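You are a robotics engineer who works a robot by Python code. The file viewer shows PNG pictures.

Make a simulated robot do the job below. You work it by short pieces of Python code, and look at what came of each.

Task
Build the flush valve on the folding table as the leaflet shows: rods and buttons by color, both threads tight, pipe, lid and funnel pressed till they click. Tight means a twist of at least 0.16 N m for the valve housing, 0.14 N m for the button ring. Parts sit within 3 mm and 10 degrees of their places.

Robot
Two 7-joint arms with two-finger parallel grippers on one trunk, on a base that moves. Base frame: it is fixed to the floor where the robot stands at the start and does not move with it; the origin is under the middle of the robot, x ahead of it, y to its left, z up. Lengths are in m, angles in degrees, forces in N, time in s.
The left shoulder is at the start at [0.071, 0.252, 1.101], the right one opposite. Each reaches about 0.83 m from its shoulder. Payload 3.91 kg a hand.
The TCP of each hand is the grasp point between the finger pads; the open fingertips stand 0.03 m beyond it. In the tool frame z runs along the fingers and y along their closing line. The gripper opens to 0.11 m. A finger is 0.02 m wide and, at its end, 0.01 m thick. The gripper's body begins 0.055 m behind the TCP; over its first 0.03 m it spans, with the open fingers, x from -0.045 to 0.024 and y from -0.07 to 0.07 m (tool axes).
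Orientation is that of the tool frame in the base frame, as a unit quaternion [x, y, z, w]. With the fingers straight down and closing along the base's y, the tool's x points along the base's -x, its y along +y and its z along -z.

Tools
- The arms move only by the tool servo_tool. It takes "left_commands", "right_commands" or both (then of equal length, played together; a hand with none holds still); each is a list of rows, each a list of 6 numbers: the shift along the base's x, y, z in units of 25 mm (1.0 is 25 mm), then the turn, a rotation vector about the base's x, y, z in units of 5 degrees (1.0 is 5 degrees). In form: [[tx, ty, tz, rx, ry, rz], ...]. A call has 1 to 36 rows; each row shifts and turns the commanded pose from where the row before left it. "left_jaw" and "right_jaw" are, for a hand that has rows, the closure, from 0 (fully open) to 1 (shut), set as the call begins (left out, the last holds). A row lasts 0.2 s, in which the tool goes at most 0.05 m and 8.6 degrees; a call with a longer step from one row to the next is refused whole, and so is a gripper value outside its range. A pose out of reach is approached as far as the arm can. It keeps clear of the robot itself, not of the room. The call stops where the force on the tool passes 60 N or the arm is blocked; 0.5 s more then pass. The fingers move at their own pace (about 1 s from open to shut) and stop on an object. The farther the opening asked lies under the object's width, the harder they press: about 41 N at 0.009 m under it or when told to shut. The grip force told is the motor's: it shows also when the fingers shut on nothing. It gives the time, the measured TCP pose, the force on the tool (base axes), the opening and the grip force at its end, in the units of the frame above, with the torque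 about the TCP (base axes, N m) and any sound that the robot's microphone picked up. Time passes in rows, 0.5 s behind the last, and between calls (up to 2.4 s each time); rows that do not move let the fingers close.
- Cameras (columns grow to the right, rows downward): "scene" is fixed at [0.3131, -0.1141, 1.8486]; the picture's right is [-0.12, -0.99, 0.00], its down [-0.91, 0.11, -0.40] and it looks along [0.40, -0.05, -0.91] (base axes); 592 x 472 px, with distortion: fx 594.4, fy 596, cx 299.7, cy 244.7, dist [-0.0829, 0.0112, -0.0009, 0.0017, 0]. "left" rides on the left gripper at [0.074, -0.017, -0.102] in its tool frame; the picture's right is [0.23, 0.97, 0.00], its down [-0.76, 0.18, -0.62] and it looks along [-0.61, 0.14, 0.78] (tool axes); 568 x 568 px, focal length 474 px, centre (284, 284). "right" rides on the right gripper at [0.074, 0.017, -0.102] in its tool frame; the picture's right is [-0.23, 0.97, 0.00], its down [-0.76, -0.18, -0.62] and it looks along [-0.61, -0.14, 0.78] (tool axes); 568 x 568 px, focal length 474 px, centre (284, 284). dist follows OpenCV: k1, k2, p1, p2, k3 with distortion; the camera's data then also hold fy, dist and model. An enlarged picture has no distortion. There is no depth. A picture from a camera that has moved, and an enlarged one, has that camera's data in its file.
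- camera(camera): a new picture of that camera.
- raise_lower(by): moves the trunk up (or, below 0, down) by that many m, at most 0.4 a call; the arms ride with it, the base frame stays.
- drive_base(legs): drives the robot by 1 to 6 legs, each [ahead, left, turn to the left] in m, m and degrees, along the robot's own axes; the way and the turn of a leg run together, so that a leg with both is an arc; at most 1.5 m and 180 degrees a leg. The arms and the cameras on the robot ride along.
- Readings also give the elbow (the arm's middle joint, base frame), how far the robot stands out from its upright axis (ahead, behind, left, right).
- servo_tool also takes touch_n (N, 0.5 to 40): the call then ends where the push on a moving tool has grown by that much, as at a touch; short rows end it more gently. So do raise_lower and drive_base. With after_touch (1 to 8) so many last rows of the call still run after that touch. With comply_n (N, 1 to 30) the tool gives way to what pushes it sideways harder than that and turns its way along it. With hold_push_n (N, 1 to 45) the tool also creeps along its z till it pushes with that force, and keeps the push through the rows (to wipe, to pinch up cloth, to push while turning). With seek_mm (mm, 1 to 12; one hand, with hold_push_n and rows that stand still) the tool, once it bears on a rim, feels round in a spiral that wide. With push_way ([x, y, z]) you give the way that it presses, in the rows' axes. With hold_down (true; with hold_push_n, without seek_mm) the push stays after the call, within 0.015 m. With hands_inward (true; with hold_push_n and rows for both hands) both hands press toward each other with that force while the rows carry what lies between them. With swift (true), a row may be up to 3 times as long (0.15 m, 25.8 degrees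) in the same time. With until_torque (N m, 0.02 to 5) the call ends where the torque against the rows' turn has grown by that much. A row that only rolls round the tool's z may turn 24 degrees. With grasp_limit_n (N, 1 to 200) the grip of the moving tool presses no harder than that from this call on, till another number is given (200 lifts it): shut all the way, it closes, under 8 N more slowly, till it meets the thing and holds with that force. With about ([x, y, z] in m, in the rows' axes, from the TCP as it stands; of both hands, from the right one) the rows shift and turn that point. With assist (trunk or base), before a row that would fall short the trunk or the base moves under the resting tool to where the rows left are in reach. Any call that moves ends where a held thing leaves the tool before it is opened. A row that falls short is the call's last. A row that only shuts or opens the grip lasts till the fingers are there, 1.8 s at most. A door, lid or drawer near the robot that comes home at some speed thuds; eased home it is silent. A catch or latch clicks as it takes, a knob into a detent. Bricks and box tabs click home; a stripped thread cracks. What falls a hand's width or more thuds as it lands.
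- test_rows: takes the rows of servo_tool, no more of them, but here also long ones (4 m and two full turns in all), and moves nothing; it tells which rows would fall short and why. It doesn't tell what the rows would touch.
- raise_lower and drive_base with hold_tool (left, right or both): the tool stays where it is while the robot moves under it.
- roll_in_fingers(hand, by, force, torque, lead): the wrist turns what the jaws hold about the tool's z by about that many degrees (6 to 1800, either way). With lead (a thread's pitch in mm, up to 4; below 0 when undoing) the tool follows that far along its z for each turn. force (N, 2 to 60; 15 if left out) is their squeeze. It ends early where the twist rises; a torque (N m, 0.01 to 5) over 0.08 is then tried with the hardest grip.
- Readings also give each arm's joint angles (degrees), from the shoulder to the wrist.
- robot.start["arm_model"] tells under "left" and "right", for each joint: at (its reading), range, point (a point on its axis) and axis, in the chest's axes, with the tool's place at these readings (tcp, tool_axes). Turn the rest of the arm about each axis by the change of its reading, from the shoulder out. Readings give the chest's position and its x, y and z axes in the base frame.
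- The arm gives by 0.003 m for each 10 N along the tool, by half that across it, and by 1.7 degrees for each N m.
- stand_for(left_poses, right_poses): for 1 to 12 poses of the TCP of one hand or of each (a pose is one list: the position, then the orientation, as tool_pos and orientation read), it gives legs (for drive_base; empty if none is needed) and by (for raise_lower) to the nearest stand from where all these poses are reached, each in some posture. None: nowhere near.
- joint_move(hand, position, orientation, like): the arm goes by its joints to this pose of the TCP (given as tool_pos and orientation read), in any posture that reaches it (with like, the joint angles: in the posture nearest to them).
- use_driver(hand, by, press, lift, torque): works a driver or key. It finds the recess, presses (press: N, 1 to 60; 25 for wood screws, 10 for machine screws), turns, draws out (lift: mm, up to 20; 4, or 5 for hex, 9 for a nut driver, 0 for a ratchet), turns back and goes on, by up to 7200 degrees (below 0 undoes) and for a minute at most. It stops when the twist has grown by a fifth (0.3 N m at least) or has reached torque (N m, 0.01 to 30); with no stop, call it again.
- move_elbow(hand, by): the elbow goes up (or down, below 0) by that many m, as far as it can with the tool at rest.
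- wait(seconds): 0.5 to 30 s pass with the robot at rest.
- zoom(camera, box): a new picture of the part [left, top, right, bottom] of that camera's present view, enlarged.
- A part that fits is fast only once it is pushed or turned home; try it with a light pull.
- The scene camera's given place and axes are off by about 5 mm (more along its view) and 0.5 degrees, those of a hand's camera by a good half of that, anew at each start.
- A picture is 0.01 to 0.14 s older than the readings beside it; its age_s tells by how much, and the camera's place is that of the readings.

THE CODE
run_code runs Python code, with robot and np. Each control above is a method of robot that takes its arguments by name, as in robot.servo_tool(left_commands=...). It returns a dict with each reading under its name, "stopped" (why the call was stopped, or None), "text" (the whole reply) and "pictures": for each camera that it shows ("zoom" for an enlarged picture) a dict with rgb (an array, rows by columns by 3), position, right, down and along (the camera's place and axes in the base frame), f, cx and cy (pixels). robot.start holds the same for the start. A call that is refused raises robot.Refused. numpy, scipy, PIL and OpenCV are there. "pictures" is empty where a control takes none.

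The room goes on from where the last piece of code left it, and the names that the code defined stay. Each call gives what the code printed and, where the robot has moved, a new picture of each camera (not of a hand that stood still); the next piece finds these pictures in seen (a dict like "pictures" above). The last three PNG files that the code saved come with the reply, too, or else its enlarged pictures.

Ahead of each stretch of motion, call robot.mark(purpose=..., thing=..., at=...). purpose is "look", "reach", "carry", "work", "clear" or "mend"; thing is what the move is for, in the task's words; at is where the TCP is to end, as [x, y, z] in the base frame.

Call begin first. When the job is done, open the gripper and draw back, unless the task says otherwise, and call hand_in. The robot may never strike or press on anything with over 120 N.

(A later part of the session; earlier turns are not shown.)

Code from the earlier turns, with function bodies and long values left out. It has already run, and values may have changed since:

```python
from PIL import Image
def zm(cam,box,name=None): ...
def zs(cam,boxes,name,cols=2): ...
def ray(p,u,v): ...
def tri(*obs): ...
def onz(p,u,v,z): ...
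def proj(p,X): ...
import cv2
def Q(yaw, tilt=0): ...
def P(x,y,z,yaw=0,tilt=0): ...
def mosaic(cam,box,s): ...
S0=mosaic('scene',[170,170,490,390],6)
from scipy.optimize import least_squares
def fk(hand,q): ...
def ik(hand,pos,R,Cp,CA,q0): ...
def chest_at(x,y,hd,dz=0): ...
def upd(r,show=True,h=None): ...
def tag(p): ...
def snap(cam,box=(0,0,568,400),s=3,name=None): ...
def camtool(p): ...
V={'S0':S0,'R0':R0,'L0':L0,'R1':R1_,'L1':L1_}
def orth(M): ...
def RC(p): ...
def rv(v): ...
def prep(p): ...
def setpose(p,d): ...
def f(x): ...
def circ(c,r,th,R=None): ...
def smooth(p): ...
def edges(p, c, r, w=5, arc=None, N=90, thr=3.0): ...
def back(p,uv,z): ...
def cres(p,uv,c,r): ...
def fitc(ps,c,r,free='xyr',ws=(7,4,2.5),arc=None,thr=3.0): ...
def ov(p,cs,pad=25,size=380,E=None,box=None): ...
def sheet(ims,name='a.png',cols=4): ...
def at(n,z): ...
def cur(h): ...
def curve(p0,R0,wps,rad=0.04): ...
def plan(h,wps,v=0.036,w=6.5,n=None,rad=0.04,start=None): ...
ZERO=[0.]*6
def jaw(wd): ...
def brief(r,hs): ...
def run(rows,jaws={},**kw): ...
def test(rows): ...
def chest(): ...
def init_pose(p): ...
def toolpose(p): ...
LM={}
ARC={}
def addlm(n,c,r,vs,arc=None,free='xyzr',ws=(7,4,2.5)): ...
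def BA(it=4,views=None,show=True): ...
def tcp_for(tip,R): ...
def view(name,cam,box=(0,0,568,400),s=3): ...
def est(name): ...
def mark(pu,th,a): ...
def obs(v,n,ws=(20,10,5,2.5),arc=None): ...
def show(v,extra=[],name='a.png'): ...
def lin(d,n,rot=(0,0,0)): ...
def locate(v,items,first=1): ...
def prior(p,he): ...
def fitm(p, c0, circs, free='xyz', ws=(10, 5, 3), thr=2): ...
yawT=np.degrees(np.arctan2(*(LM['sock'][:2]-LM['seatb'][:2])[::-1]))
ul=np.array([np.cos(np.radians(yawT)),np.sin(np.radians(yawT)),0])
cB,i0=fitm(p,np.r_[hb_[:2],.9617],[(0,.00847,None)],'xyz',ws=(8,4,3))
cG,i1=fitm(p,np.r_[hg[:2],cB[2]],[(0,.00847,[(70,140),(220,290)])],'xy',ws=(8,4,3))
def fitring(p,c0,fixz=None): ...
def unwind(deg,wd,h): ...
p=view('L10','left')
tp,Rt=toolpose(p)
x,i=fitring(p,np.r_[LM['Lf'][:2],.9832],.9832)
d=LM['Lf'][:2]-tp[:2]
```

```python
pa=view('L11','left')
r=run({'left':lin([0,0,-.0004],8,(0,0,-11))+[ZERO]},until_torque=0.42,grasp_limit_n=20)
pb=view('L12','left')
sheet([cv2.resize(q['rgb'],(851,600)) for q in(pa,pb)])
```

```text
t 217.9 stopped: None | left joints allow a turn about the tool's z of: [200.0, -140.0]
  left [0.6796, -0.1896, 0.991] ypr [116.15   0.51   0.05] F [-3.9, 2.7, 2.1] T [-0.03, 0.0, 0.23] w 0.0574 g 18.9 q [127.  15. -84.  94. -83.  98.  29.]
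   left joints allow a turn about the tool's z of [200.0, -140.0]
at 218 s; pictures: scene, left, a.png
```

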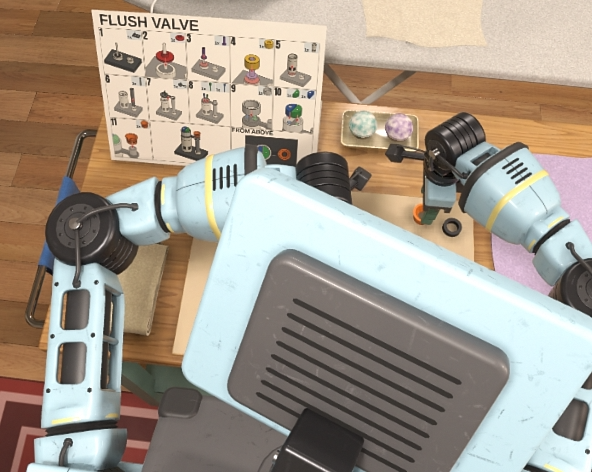

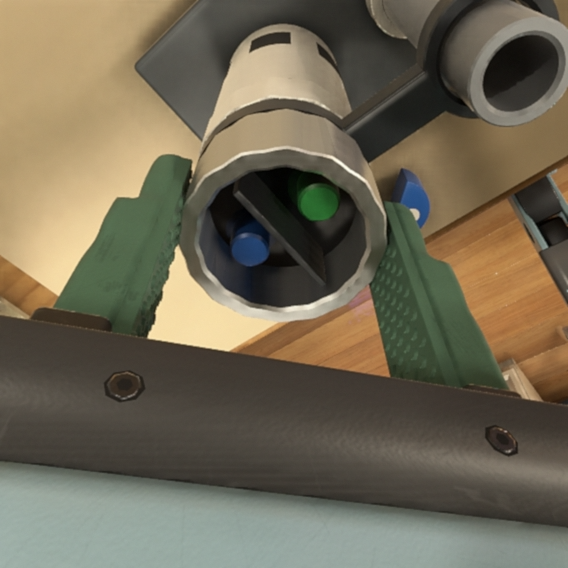

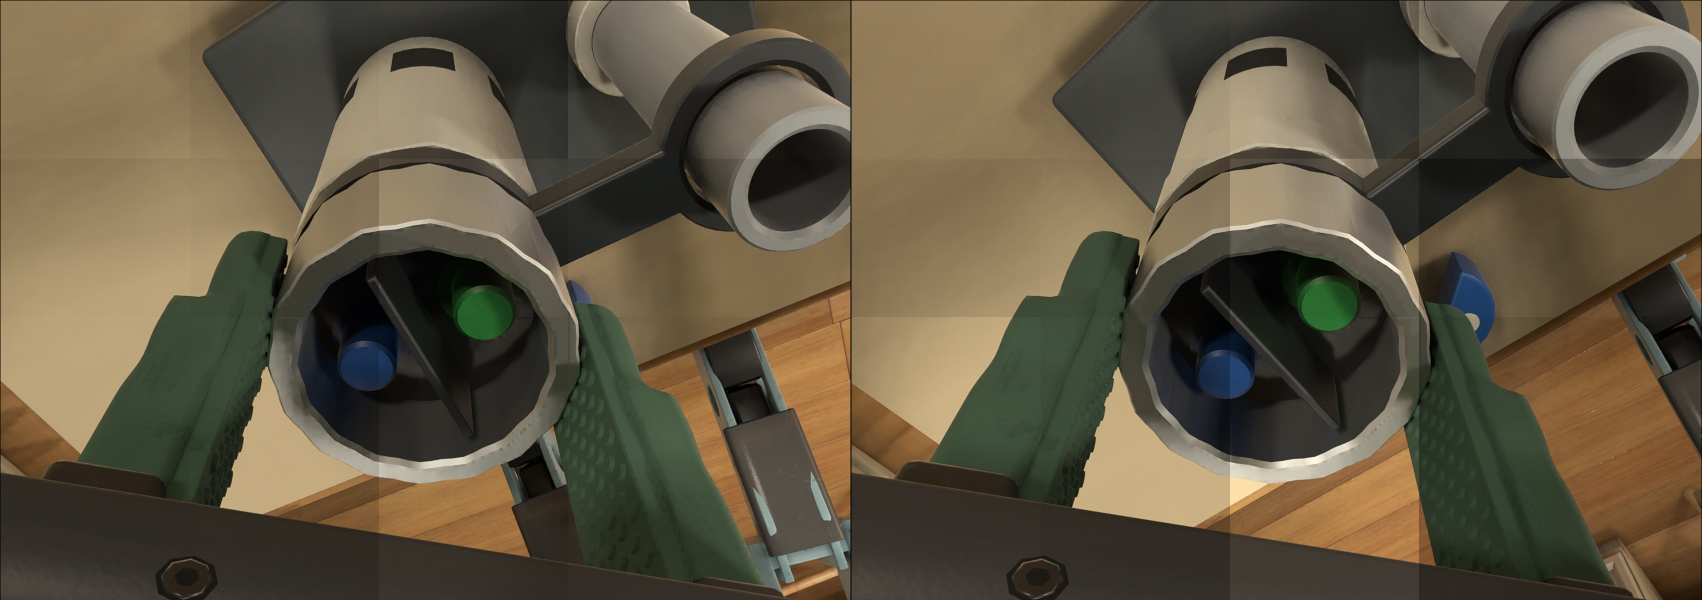

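```python
def btn(p,bot,top,arc,zt=.8305,zb=.8113):
    A=back(p,np.array(arc,float),zt);B=back(p,np.array(bot,float),zb);T=back(p,np.array(top,float),zt)
    s=least_squares(lambda x:np.linalg.norm(A[:,:2]*1000-x[:2],axis=1)-x[2],np.r_[T.mean(0)[:2]*1000,22.]);c=s.x[:2]/1000
    for L in(B,T):
        t=(L[1]-L[0])[:2];ln=np.linalg.norm(t);t/=ln;n=np.array([-t[1],t[0]]);n*=np.sign(n@(A.mean(0)[:2]-c))
        print('face',np.degrees(np.arctan2(n[1],n[0])).round(1),'len',round(ln*1000,1),'offset',round(n@(L[0,:2]-c)*1000,2),'mid',L.mean(0))
    print(s.x);return c
gc=btn(V['L3'],[(157,100),(429,419)],[(87,143),(376,470)],[(48,230),(52,290),(75,345),(112,402),(163,455),(218,486),(310,503)]);print(LM['gdot'],np.linalg.norm(LM['gdot'][:2]-gc))
bc=btn(V['R32'],[(241,371),(455,489)],[(206,411),(434,531)],[(202,430),(210,470),(237,517),(290,558),(350,571),(400,560)]);print(LM['bdot'],np.linalg.norm(LM['bdot'][:2]-bc))
locate('L12',['hb',('bdot',(-60,60))],1);tp,Rt=toolpose(pb);print(tp)
c,i=fitm(pb,np.r_[LM['sock'][:2],.9757],[(0,.012,None),(-.0006,.0085,None)],'xyz',ws=(12,6,3))
c,i2=fitm(pb,np.r_[cG[:2],.9735],[(0,.005,None)],'xy',ws=(12,6,3));sheet([i,i2])
```

```text
face 40.1 len 44.3 offset 1.74 mid [ 0.8561 -0.0727  0.8113]
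face 39.6 len 42.0 offset 2.2 mid [ 0.857  -0.0731  0.8305]
[854.5909 -73.6754  22.4147]
[ 0.8633 -0.0666  0.8315  0.0029] 0.011227540663160736
face -148.6 len 44.5 offset 1.53 mid [ 0.574  -0.1743  0.8113]
face -147.9 len 44.4 offset 1.66 mid [ 0.574  -0.1744  0.8305]
[ 575.2665 -173.3538   22.1217]
[ 0.5664 -0.1789  0.8319  0.0051] 0.010451188104970515
worst [(3.3, ('prior', 'L12')), (0.2, ('L12', 'hb')), (0.2, ('L12', 'bdot'))]
L12 tcp-reading mm [-0.23  0.65  0.44] [-0.1  0.2 -0.3 -0.2 -1.4  0.1 -0.   0.2 -0.1]
[ 0.6794 -0.1889  0.9914]
fit [ 664.05 -257.39  976.02] in tool [54.84 43.87 14.99] res 0.044
fit [ 676.29 -201.56  973.5 ] in tool [10.13  8.3  17.87] res 0.251
at 218 s; pictures: a.png
```

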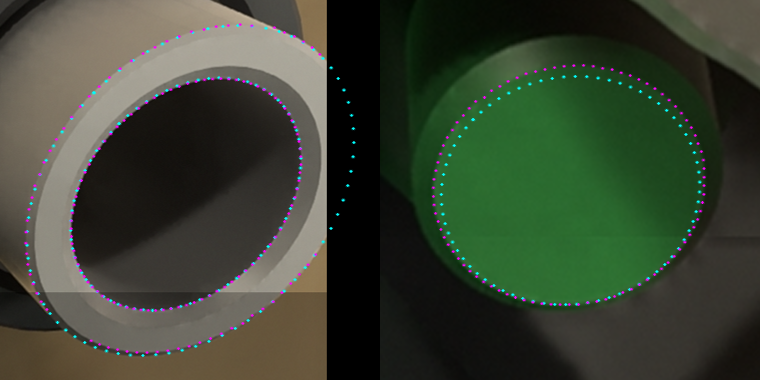

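```python
def uv_(a): return np.array([np.cos(np.radians(a)),np.sin(np.radians(a)),0])
mark('clear','button ring',[.6793,-.189,1.04])
run({'left':[ZERO]},{'left':jaw(.066)})
g=np.r_[LM['gdot'][:2],.8542]+uv_(40)*.001;mark('reach','green button',g)
rows=plan('left',[(np.r_[tp[:2],1.055],Q(118)),(np.r_[g[:2]-[.02,.01],1.01],Q(128)),(np.r_[g[:2],.884],Q(130))],rad=0.05,v=.034,start=est('L12'))+lin([0,0,-.004],2)
run({'left':rows})
p=view('L13','left');Image.fromarray(p['rgb']).save('b.png');locate('L13',['gdot'],1);print(g-est('L13')[0])
```

```text
t 218.9 stopped: None | left joints allow a turn about the tool's z of: [200.0, -140.0]
  left [0.6795, -0.1892, 0.9909] ypr [116.24   0.51   0.05] F [-0.9, -0.3, 0.4] T [0.02, 0.04, 0.02] w 0.0662 g 0.0 q [127.  15. -84.  94. -83.  98.  29.]
   left_mean force [-0.44, -0.04, -0.2]
   left joints allow a turn about the tool's z of [200.0, -140.0]
t 222.2 stopped: None | left joints allow a turn about the tool's z of: [170.0, -160.0]
  left [0.8664, -0.0665, 0.8763] ypr [129.84  -0.06  -0.15] F [-0.6, 0.5, -0.3] T [-0.02, -0.01, 0.0] w 0.0662 g 0.1 q [118.  24. -92.  67. -91.  87.   6.]
   left joints allow a turn about the tool's z of [170.0, -160.0]
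worst [(4.4, ('prior', 'L13')), (1.6, ('L13', 'gdot'))]
L13 tcp-reading mm [-0.48 -0.01  0.79] [ 0.5 -0.2  0.   0.1 -1.3 -0.8 -0.6  0.3 -0. ]
[-0.0019  0.0006 -0.0229]
at 222 s; pictures: scene, left, b.png
```

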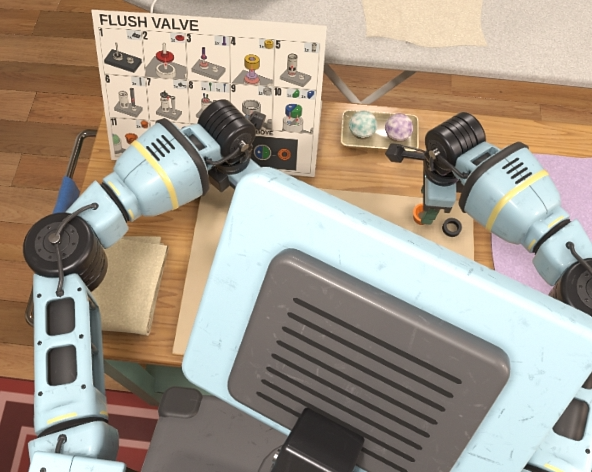

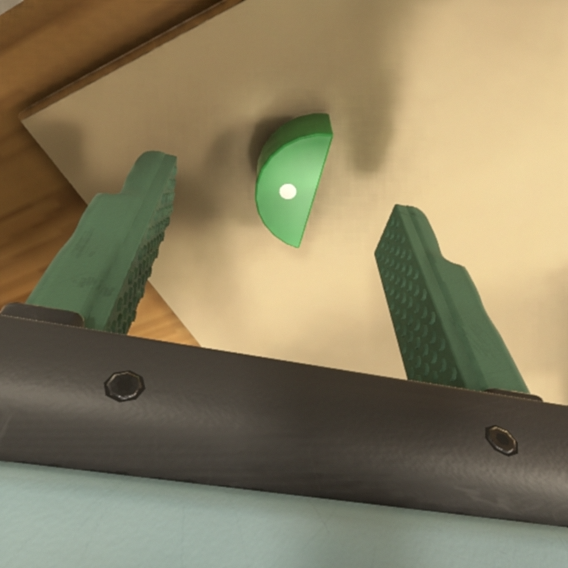

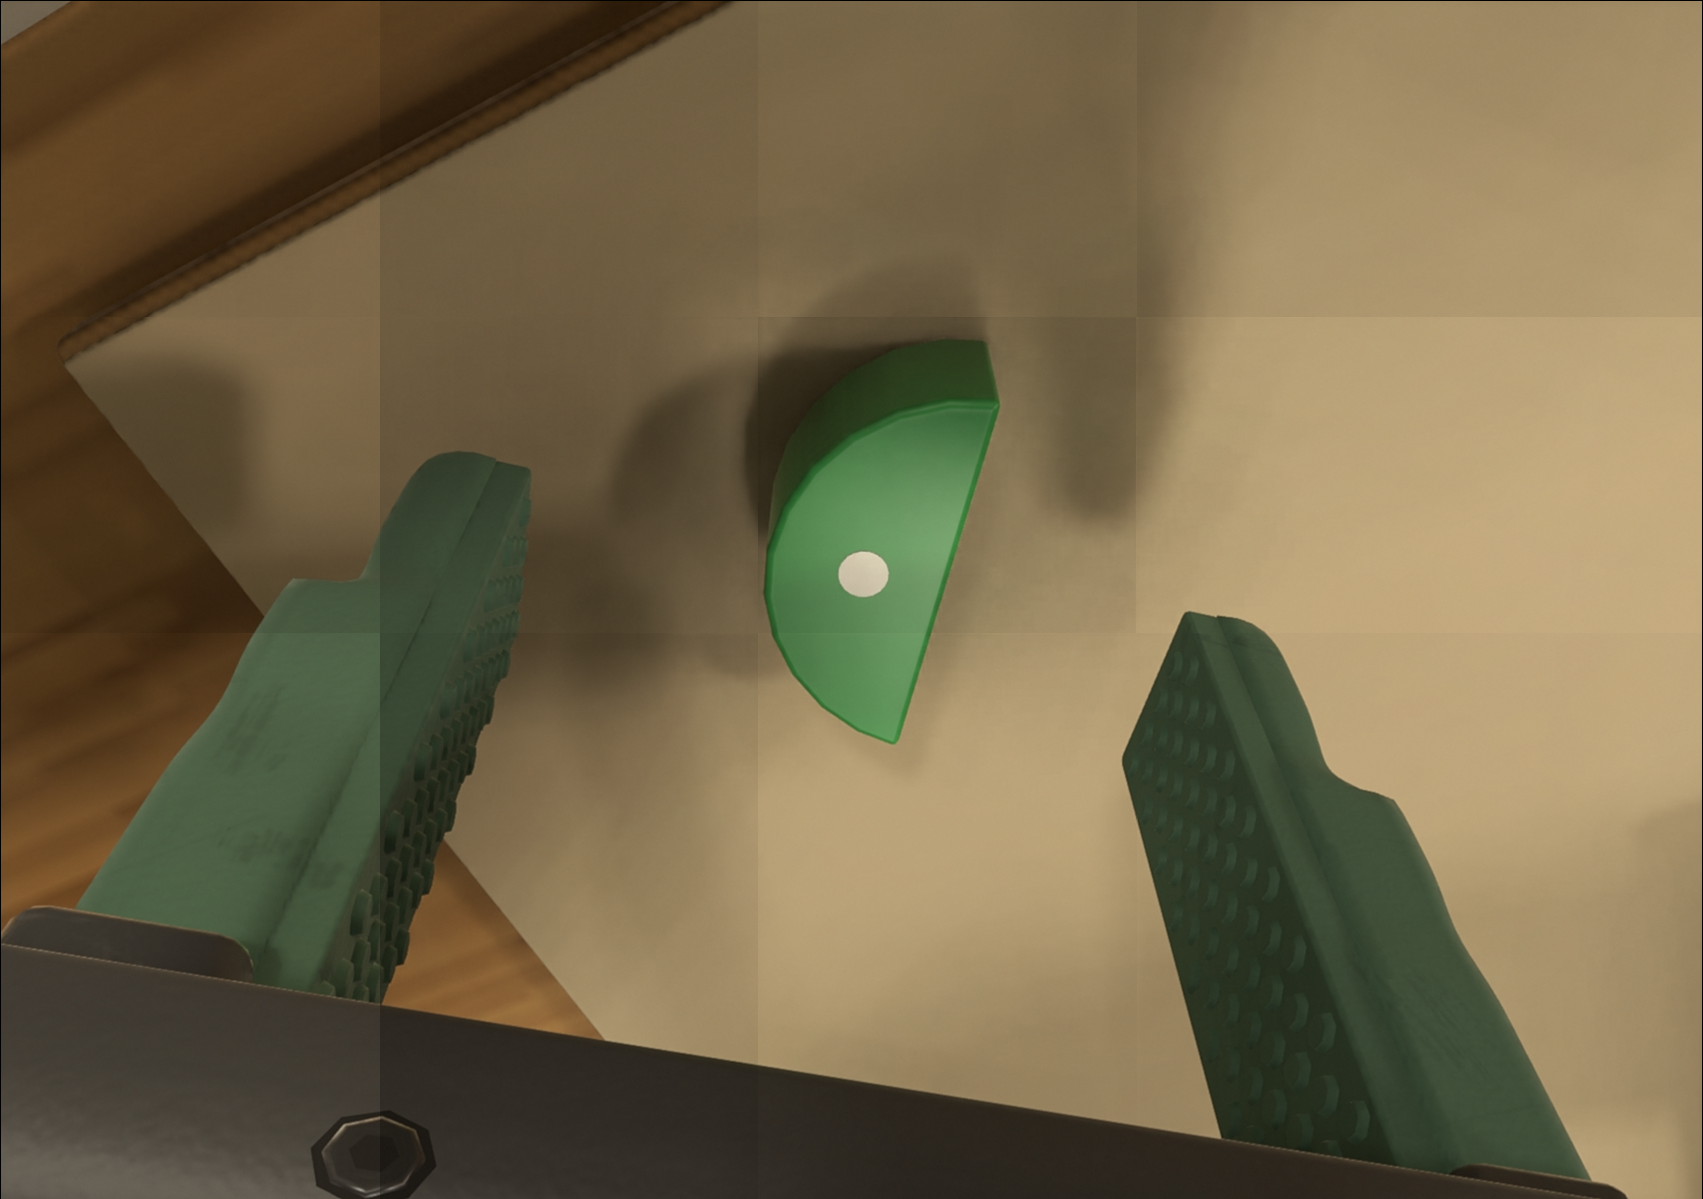

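```python
T=back(p,np.array([(999,404),(896,744)],float),.8306);print(T,T.mean(0),np.linalg.norm(T[0]-T[1]),np.degrees(np.arctan2(*(T[1]-T[0])[1::-1])),LM['gdot'][:3]-T.mean(0))
d=g-est('L13')[0]
run({'left':lin([d[0]*.7,d[1]*.7,d[2]*.8],3)+lin([0,0,d[2]*.2],2)},{'left':jaw(.034)})
p=view('L14','left');locate('L14',['gdot'],1);d=g-est('L14')[0];print(d);assert np.linalg.norm(d)<.003
r=run({'left':lin(d*.7,1)+[ZERO]*3},{'left':1.0},grasp_limit_n=20)
assert .017<r['left_gripper_width']<.022
p=view('L15','left');Image.fromarray(p['rgb'][300:1000,500:1200]).save('c.png');p0=g.copy()
g=np.r_[LM['Lf'][:2],1.039]+ul*.012;mark('carry','green button',[g[0],g[1],1.016])
rows=plan('left',[(np.r_[p0[:2]+[-.04,-.025],1.06],Q(72)),(g+[0,0,.018],Q(yawT+94)),(g,Q(yawT+90))],rad=0.06,v=.032,w=7.5,start=(p0,cur('left')[1]))+lin([0,0,-.004],1)+lin([0,0,-.002],1)
test({'left':rows});run({'left':rows})
p=view('L16','left');Image.fromarray(p['rgb']).save('b.png')
```

```text
[[ 0.8703 -0.0897  0.8306]
 [ 0.8417 -0.0557  0.8306]] [ 0.856  -0.0727  0.8306] 0.044422114932980906 130.05674215120763 [0.0073 0.0061 0.0009]
t 223.7 stopped: None | left joints allow a turn about the tool's z of: [170.0, -160.0]
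  left [0.8622, -0.0667, 0.8555] ypr [129.84   0.1   -0.21] F [0.2, 0.6, 0.3] T [-0.01, 0.03, 0.03] w 0.0358 g 0.1 q [116.  24. -92.  68. -92.  85.   6.]
   left joints allow a turn about the tool's z of [170.0, -160.0]
worst [(7.3, ('prior', 'L14')), (2.0, ('L14', 'gdot'))]
L14 tcp-reading mm [ 1.26  0.47 -0.31] [ 0.3 -0.3  0.3  0.9 -1.6 -0.5 -0.3  0.2 -0.3]
[ 0.0006  0.0003 -0.001 ]
t 225.2 stopped: None | left joints allow a turn about the tool's z of: [170.0, -160.0]
  left [0.8622, -0.0648, 0.8569] ypr [129.84  -0.06  -0.15] F [-0.2, -1.1, -0.2] T [0.02, 0.0, -0.03] w 0.0199 g 19.9 q [116.  24. -92.  68. -92.  85.   6.]
   left_mean force [0.34, -0.32, -0.1]
   left joints allow a turn about the tool's z of [170.0, -160.0]
every row is in reach
t 230.3 stopped: None | left joints allow a turn about the tool's z of: [70.0, -290.0]
  left [0.6755, -0.1991, 1.0327] ypr [-12.29  -0.13   0.1 ] F [-0.1, -0.1, 0.4] T [0.02, 0.02, -0.01] w 0.0199 g 20.0 q [ 133.   13.  -85.   91.  -77.   98. -100.]
   left joints allow a turn about the tool's z of [70.0, -290.0]
at 230 s; pictures: scene, left, c.png, b.png
```

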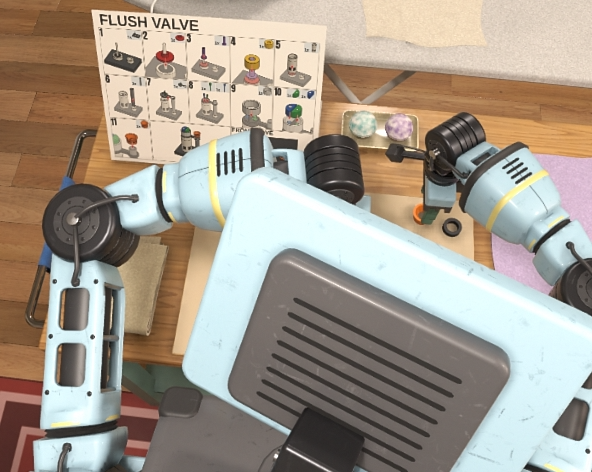

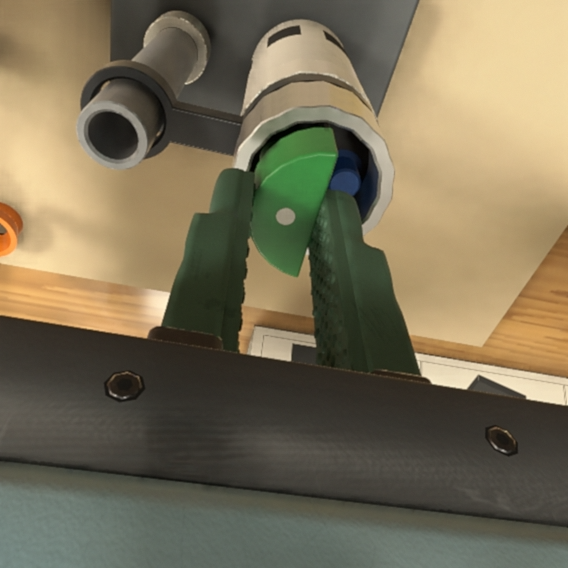

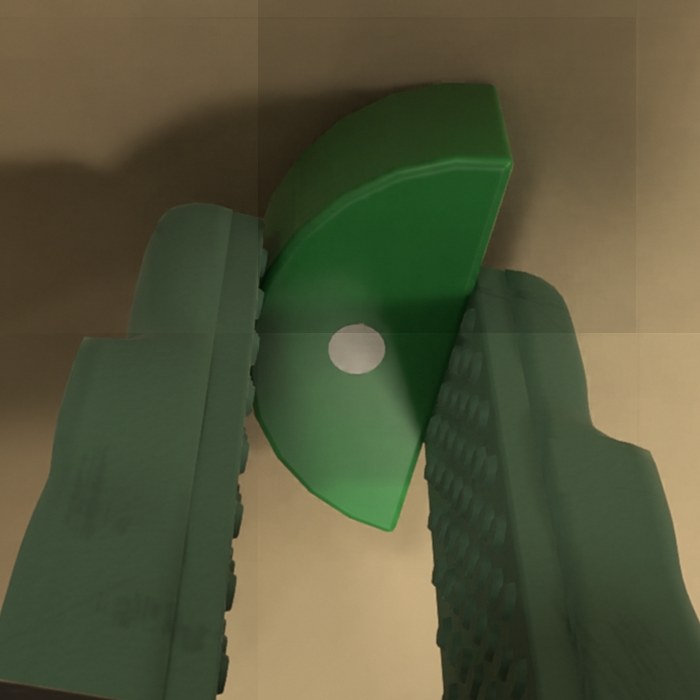

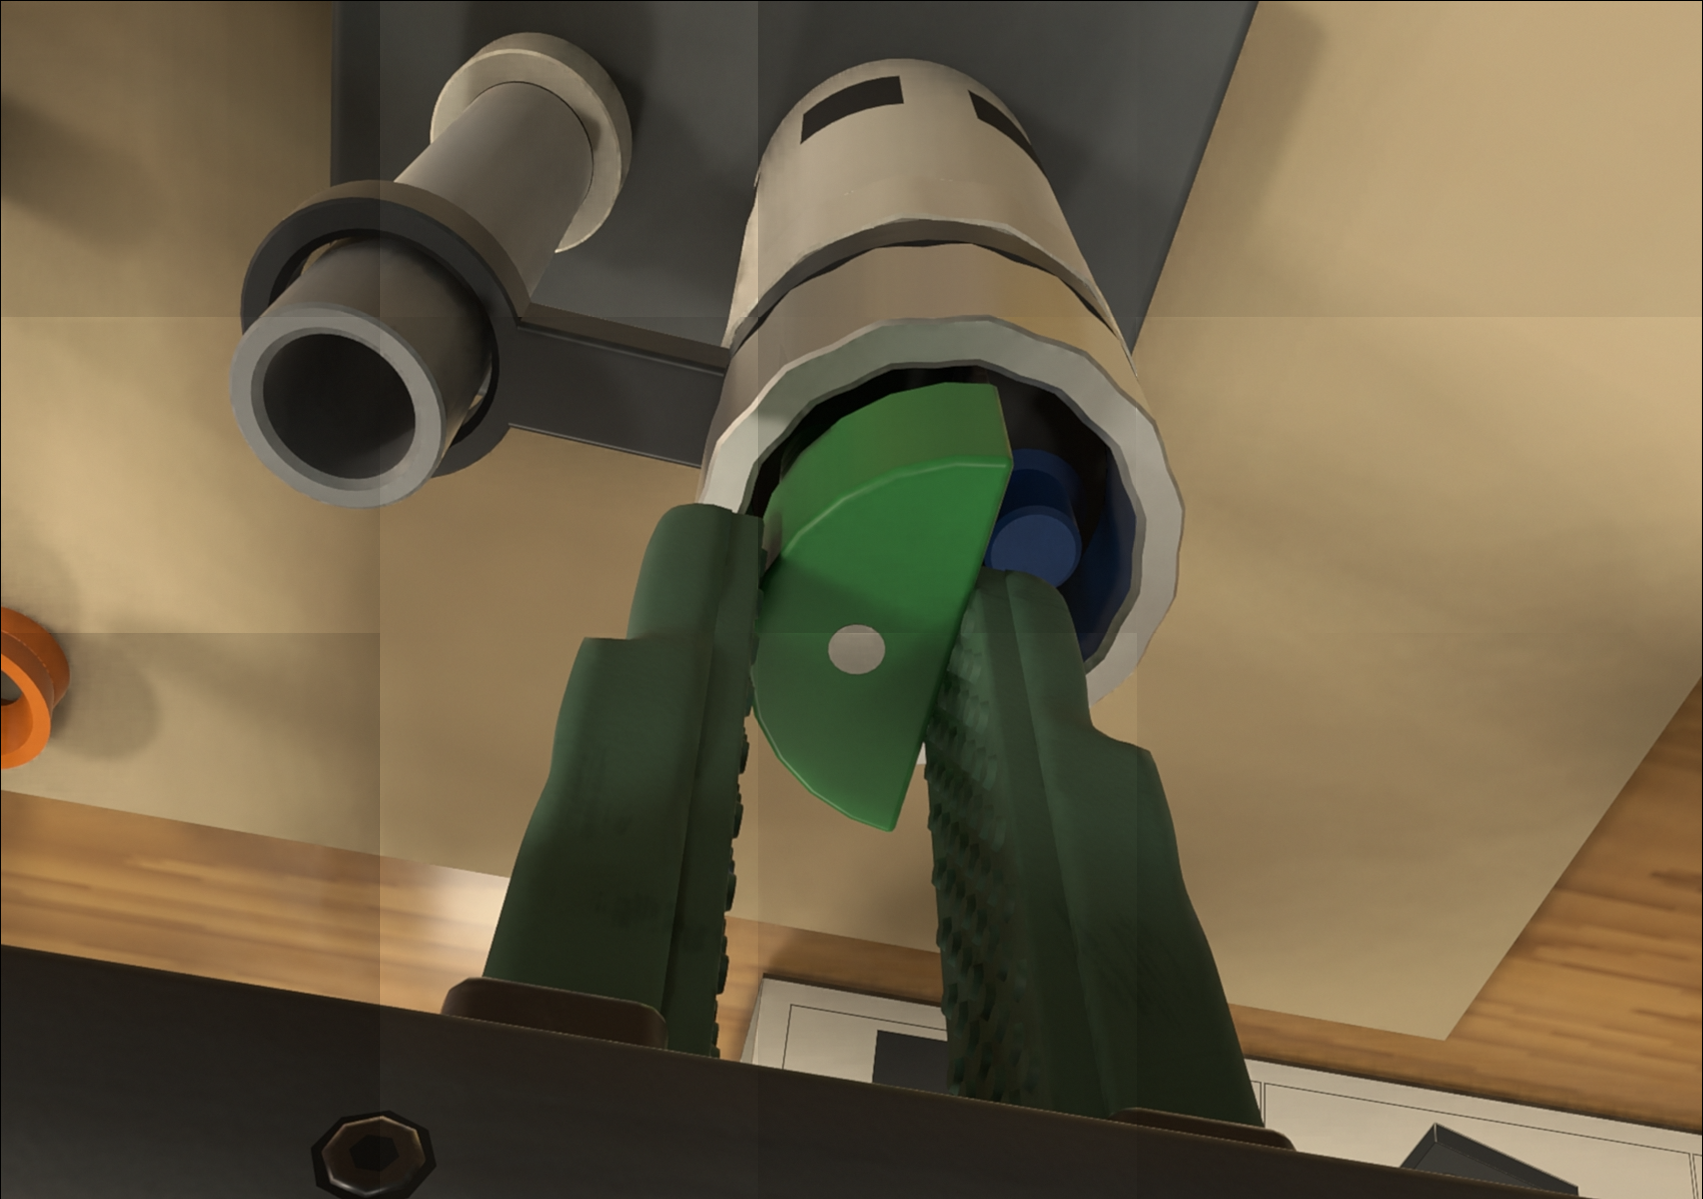

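```python
locate('L11',['hb'],1);locate('L15',['gdot'],1)
LM['Pi']=np.array([.6643,-.2575,.9753,.00843]);ARC['Pi']=None;LM['Po']=np.array([.6643,-.2575,.9759,.01195]);ARC['Po']=(80,280)
for v in('L11','L12'): obs(v,'Pi');obs(v,'Po',ws=(12,6,3))
locate('L16',['Pi','Po','hb',('fun',(60,200)),('sock',[(60,130),(230,300)])],1);BA(show=False);print(LM['Pi'],LM['Po'],LM['sock'],LM['Lf'],LM['hb'])
p=V['L16'];tp,Rt=toolpose(p)
cr_,i1=fitm(p,np.r_[LM['Lf'][:2],.9825],[(0,.0286,[(56,135),(-80,-56)]),(-.0007,.02315,(-67,67)),(-.026,.0286,(-45,45))],'xy',ws=(10,6,5))
def btnpose(p,c1,c2,z0,L=.04442):
    uv=np.array([c1,c2],float);z=least_squares(lambda z:np.linalg.norm(np.diff(back(p,uv,z[0]),axis=0))*1000-L*1000,[z0]).x[0]
    return z,back(p,uv,z),back(p,uv,z0)
zt=(tp+Rt@(toolpose(V['L15'])[1].T@(LM['gdot'][:3]-toolpose(V['L15'])[0])))[2]
z,T1,T0=btnpose(p,(1013,461),(892,831),zt-.0009);print(zt-.0009,z,T1.mean(0),T0.mean(0),np.degrees(np.arctan2(*(T1[1]-T1[0])[1::-1])))
cd,i2=fitm(p,np.r_[(T0.mean(0)+ul*.0095)[:2],zt],[(0,.0029,None)],'xy');print('btn centre',cd-ul*.0111,'yaw of lid',np.degrees(np.arctan2(*(cG-cB)[1::-1]))+90)
cbb,i3=fitm(p,cd-ul*.0111-[0,0,.0198],[(0,.0223,(-60,5))],'xy',ws=(6,4));cbb2,i4=fitm(p,cd-ul*.0111-[0,0,.0198],[(0,.0223,(-5,60))],'xy',ws=(6,4))
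show('L16',[i1,i2,i3,i4])
```

```text
worst [(2.4, ('prior', 'L11')), (0.0, ('L11', 'hb'))]
L11 tcp-reading mm [-0.24  0.66  0.18] [ 0.3  0.1  0.   0.9 -0.6 -0.3 -0.2 -0.3 -0. ]
worst [(10.7, ('prior', 'L15')), (1.5, ('L15', 'gdot'))]
L15 tcp-reading mm [ 1.08 -0.75 -1.31] [ 0.8  0.1  0.3  0.7 -1.7  0.4 -0.9 -0.1 -0.3]
worst [(7.4, ('L16', 'Po')), (7.2, ('prior', 'L16')), (4.5, ('L16', 'Pi')), (1.5, ('L16', 'sock')), (0.6, ('L16', 'hb'))]
L16 tcp-reading mm [ 0.63 -0.57 -0.05] [ 0.5 -1.6  0.1 -1.   0.  -0.1  0.5 -1.2 -0.8]
[ 0.6645 -0.2571  0.9763  0.0084] [ 0.6644 -0.2574  0.977   0.0117] [ 0.6645 -0.2574  0.8541  0.017 ] [ 0.6792 -0.1891  0.9557  0.029 ] [ 0.6793 -0.189   0.8375  0.029 ]
fit [ 679.49 -188.92  982.5 ] in tool [-0.71 10.89 50.48] res 0.176
1.00812951347759 1.0082515266589605 [ 0.6777 -0.1893  1.0083] [ 0.6778 -0.1892  1.0081] -12.528334471517356
fit [ 675.79 -198.57 1009.03] in tool [ 0.91  0.72 23.93] res 0.052
btn centre [ 0.6781 -0.1877  1.009 ] yaw of lid -12.282442323749365
fit [ 677.92 -187.73  989.23] in tool [ 1.09 11.73 43.76] res 0.052
fit [ 677.96 -187.6   989.23] in tool [ 1.08 11.86 43.76] res 0.054
at 230 s; pictures: a.png
```

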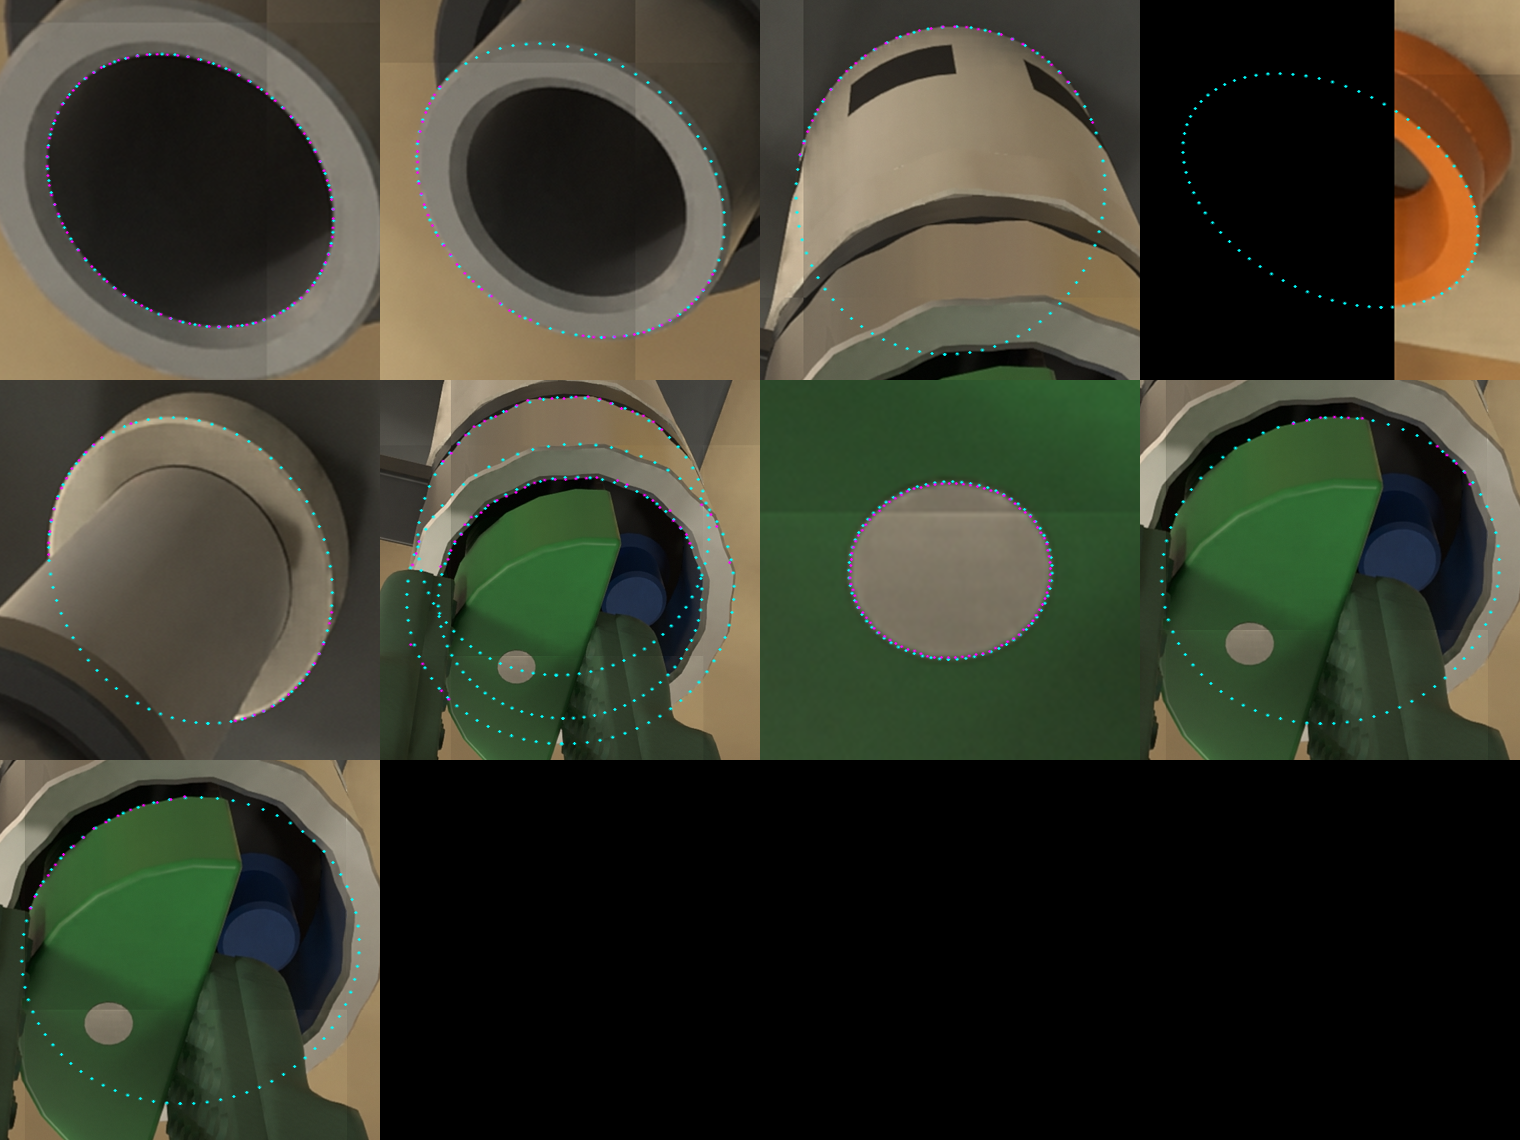

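```python
btT=Rt.T@(np.r_[(cbb2[:2]+(cd-ul*.0111)[:2])/2,cd[2]-.0202]-tp);tgt=np.array([.6794,-.1890,.9737])
d=tgt-(tp+Rt@btT)
r=run({'left':lin([d[0]*.85,d[1]*.85,-.0035],2,(0,0,.2))})
p=view('L17','left');locate('L17',['Pi','hb',('sock',[(60,130),(230,300)])],1);tp,Rt=toolpose(p)
d=tgt-(tp+Rt@btT);print(d);assert np.linalg.norm(d[:2])<.002
r=run({'left':lin([d[0]*.9,d[1]*.9,-.0005],1)+lin([0,0,d[2]+.0005],6)+[ZERO]*2},touch_n=4,comply_n=1.5)
p=view('L18','left');locate('L18',['Pi','hb',('sock',[(60,130),(230,300)])],1);tp,Rt=toolpose(p);print(tgt-(tp+Rt@btT))
Image.fromarray(p['rgb'][200:950,550:1300]).save('b.png')
```

```text
t 231.0 stopped: None | left joints allow a turn about the tool's z of: [70.0, -290.0]
  left [0.6773, -0.2008, 1.0291] ypr [-12.17  -0.11  -0.01] F [0.6, 0.4, -0.4] T [0.0, 0.01, -0.01] w 0.0199 g 20.4 q [ 133.   12.  -85.   90.  -77.   98. -100.]
   left joints allow a turn about the tool's z of [70.0, -290.0]
worst [(8.1, ('prior', 'L17')), (0.2, ('L17', 'hb')), (0.2, ('L17', 'sock')), (0.1, ('L17', 'Pi'))]
L17 tcp-reading mm [-0.   -0.51 -0.15] [ 0.5 -0.9  0.1 -1.3  1.9 -0.4  0.2  0.9 -0.4]
[ 0.0006  0.0005 -0.0111]
t 233.0 stopped: None | left joints allow a turn about the tool's z of: [70.0, -290.0]
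  left [0.6784, -0.201, 1.0185] ypr [-12.17  -0.11  -0.01] F [0.3, -0.8, 1.7] T [-0.02, 0.05, 0.01] w 0.0199 g 20.3 q [ 132.   13.  -86.   91.  -78.   97. -100.]
   left_mean force [-0.44, -0.06, -0.01]
   left joints allow a turn about the tool's z of [70.0, -290.0]
worst [(4.3, ('prior', 'L18')), (0.2, ('L18', 'Pi')), (0.2, ('L18', 'hb')), (0.1, ('L18', 'sock'))]
L18 tcp-reading mm [-0.39  0.21 -0.73] [ 0.7 -0.8 -0.2 -1.   0.1  1.   0.1  0.4 -0. ]
[-0.0001 -0.      0.0001]
at 233 s; pictures: scene, left, b.png
```

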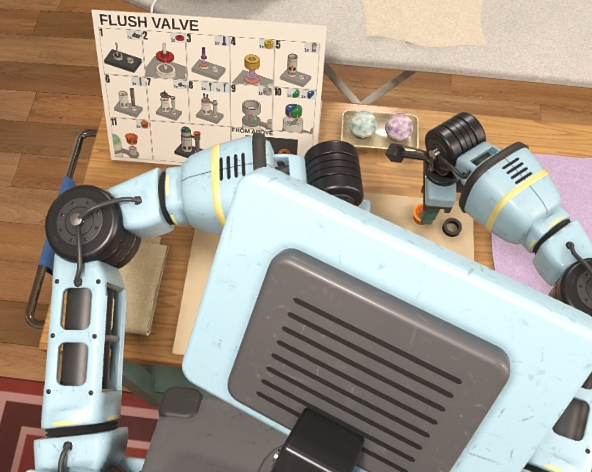

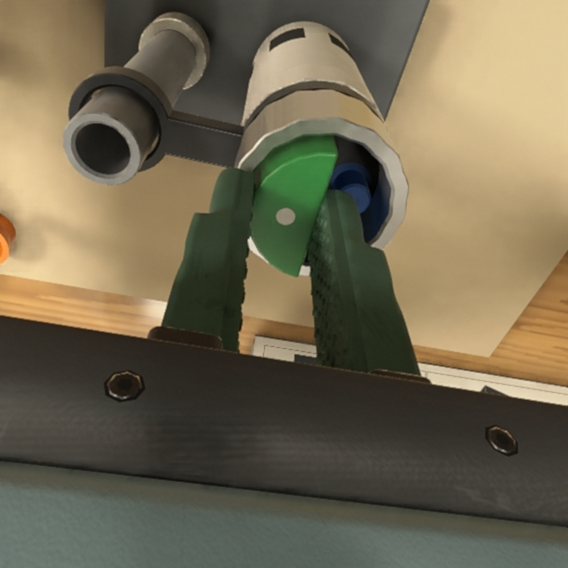

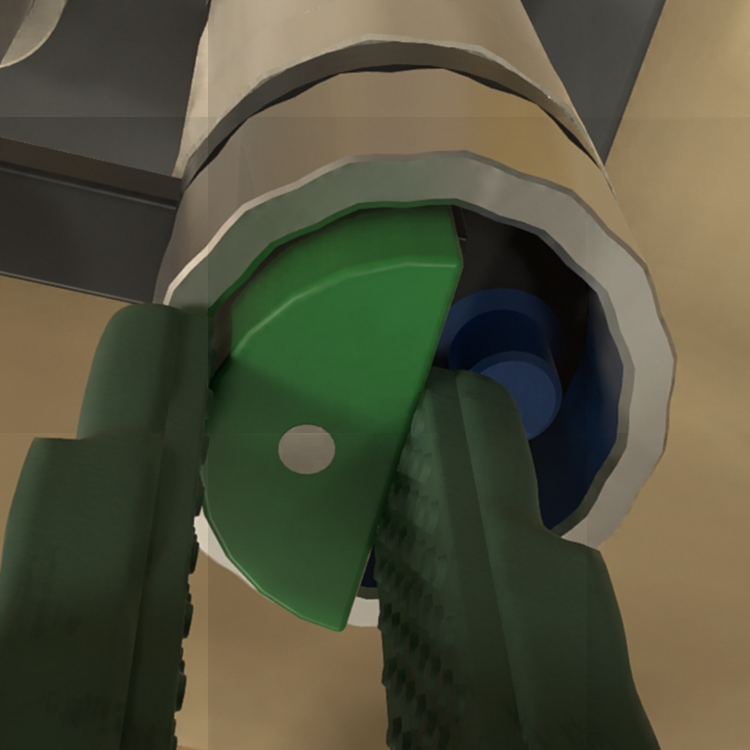

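```python
mark('clear','green button',[tp[0],tp[1],1.06])
run({'left':[ZERO]},{'left':jaw(.034)})
p=view('L19','left');locate('L19',['Pi','hb',('sock',[(60,130),(230,300)])],1)
cgd,i2=fitm(p,tgt+ul*.0111+[0,0,.0202],[(0,.0029,None)],'xy');print(cgd-(tgt+ul*.0111))
s=snap('scene',[375,105,505,235],5);prep(s);setpose(s,S0['d'])
tr,Rr_=toolpose(V['R43']);im=s['rgb'].copy()
def drawbox(im,s,pts,col):
    U=proj(s,pts)
    for i in range(8):
        for j in range(i):
            if bin(i^j).count('1')==1: cv2.line(im,tuple(map(int,U[i])),tuple(map(int,U[j])),col,1,cv2.LINE_AA)
import itertools
box=lambda xs,ys,zs:np.array(list(itertools.product(xs,ys,zs)))
drawbox(im,s,tr+box((-.045,.024),(-.07,.07),(-.055,-.085))@Rr_.T,(255,0,0))
q=V['R43'];drawbox(im,s,q['position']+box((-.011,.011),(-.011,.011),(-.024,-.002))@np.stack([q['right'],q['down'],q['along']]),(0,255,0))
Image.fromarray(cv2.resize(im,None,fx=1.6,fy=1.6)).save('a.png')
```

```text
t 233.6 stopped: None | left joints allow a turn about the tool's z of: [70.0, -290.0]
  left [0.6784, -0.2009, 1.0184] ypr [-12.17  -0.11  -0.01] F [0.0, -0.1, 0.0] T [-0.01, -0.04, 0.01] w 0.034 g 0.0 q [ 132.   13.  -86.   91.  -78.   97. -100.]
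   left_mean force [0.17, -0.11, 0.74]
   left joints allow a turn about the tool's z of [70.0, -290.0]
worst [(4.3, ('prior', 'L19')), (0.3, ('L19', 'hb')), (0.2, ('L19', 'Pi')), (0.2, ('L19', 'sock'))]
L19 tcp-reading mm [-0.41  0.14 -0.72] [ 0.7 -0.7 -0.2 -1.   0.1  1.   0.2  0.4 -0. ]
fit [ 677.19 -199.72  993.9 ] in tool [ 0.98  0.82 23.78] res 0.052
[0.0001 0.0001 0.0202]
at 234 s; pictures: scene, left, a.png
```

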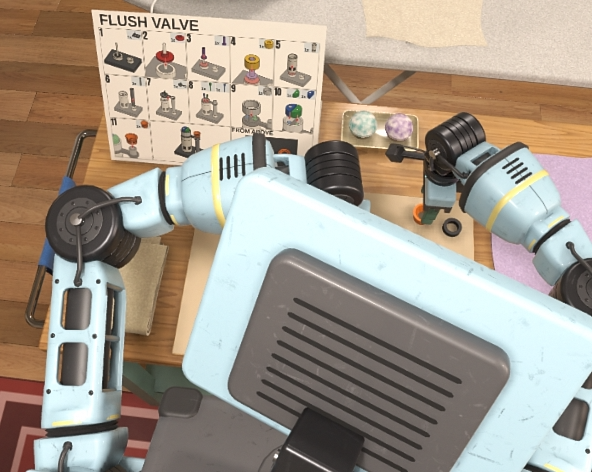

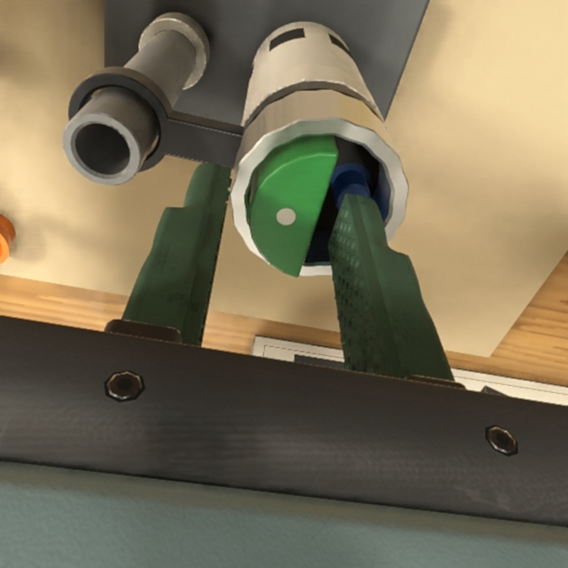

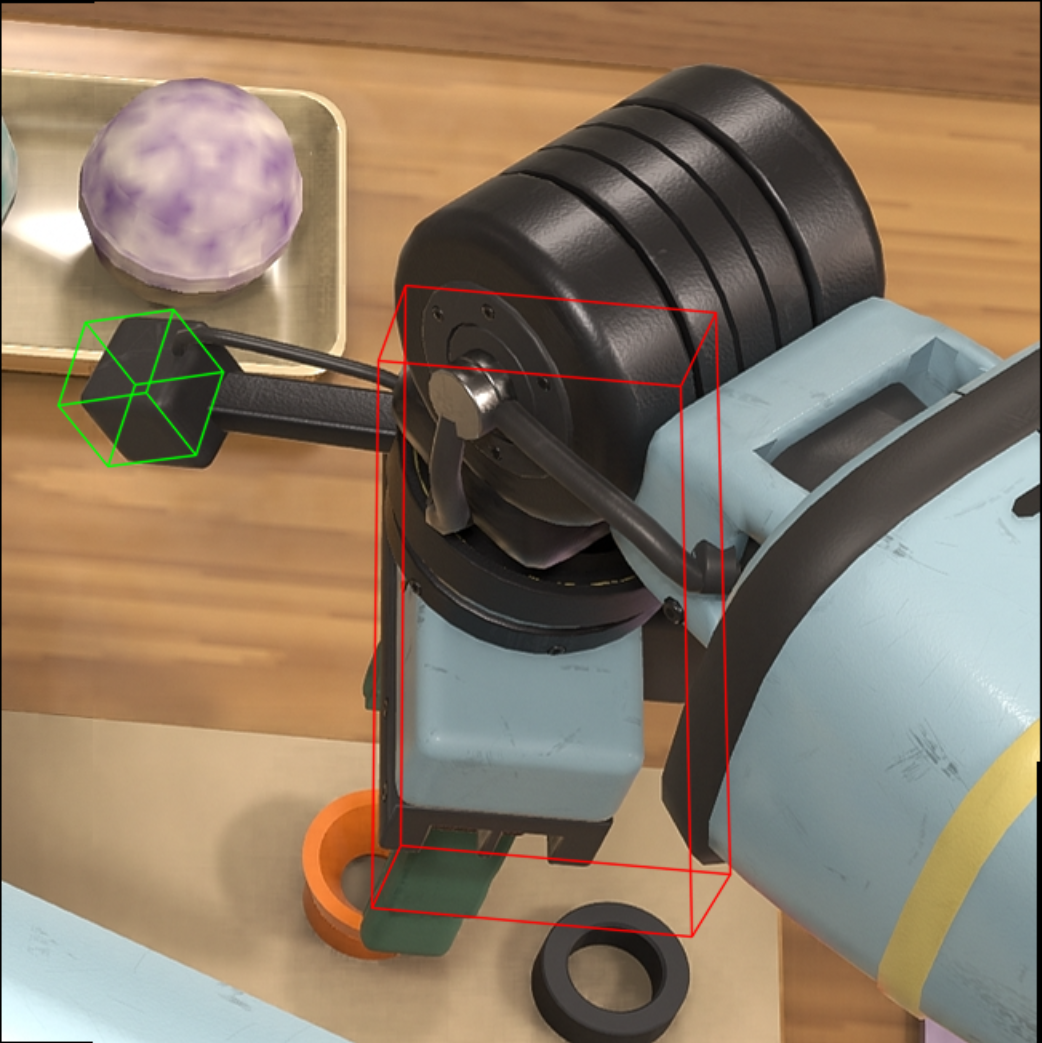

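```python
g=np.r_[LM['bdot'][:2],.8584]+uv_(211.6)*.001;mark('reach','blue button',g)
tp=toolpose(V['L19'])[0]
wps=[(np.r_[tp[:2],1.062],Q(8)),(np.r_[g[:2]+[.01,0],1.04],Q(85)),(np.r_[g[:2]-[.008,0],.975],Q(121.6)),(np.r_[g[:2]-[.001,0],.888],Q(121.6))]
rows=plan('left',wps,rad=0.025,v=.028,w=7.5,start=est('L19'))+lin([0,0,-.004],2)
def clearance(C):
    pts=np.r_[box((-.024,.024),(-.07,.07),(-.055,-.1)),box((-.045,-.044),(-.025,.025),(-.055,-.1)),box((.066,.097),(-.034,-.002),(-.095,-.13)),box((-.012,.012),(-.03,.03),(.031,0))]
    m=[]
    for P_,R_ in C:
        W=P_+R_.apply(pts)
        m.append(min(np.min(np.maximum(np.linalg.norm(W[:,:2]-c,axis=1)-r,W[:,2]-z)) for c,r,z in[((.6793,-.189),.03,.994),((.6645,-.2574),.012,.977),((.6645,-.2574),.0175,.956)]))
    return np.array(m)
print((clearance(curve(*est('L19'),wps+[(g,Q(121.6))],.025))[::12]*1000).round())
test({'left':rows});run({'left':rows})
p=view('L20','left');Image.fromarray(p['rgb']).save('b.png');locate('L20',['bdot'],1);print(g-est('L20')[0])
```

```text
[-7. -0.  7. 13. 25. 32. 31. 28. 24. 21. 34. 45. 49. 51. 52. 53. 41. 25.
 24. 23. 22. 21. 13. 12. 10.  6.  6.]
every row is in reach
t 238.9 stopped: None | left joints allow a turn about the tool's z of: [220.0, -140.0]
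  left [0.5661, -0.1792, 0.8838] ypr [121.43   0.21  -0.14] F [-0.5, -0.1, 0.2] T [-0.02, -0.02, -0.01] w 0.034 g 0.1 q [ 136.   11. -108.  116.  -82.   70.   56.]
   left joints allow a turn about the tool's z of [220.0, -140.0]
worst [(3.9, ('prior', 'L20')), (0.5, ('L20', 'bdot'))]
L20 tcp-reading mm [ 0.23 -0.2   0.72] [-0.2 -0.2 -0.2  0.2 -0.7 -1.5  0.1  0.1  0.2]
[-0.0009 -0.     -0.0261]
at 239 s; pictures: scene, left, b.png
```

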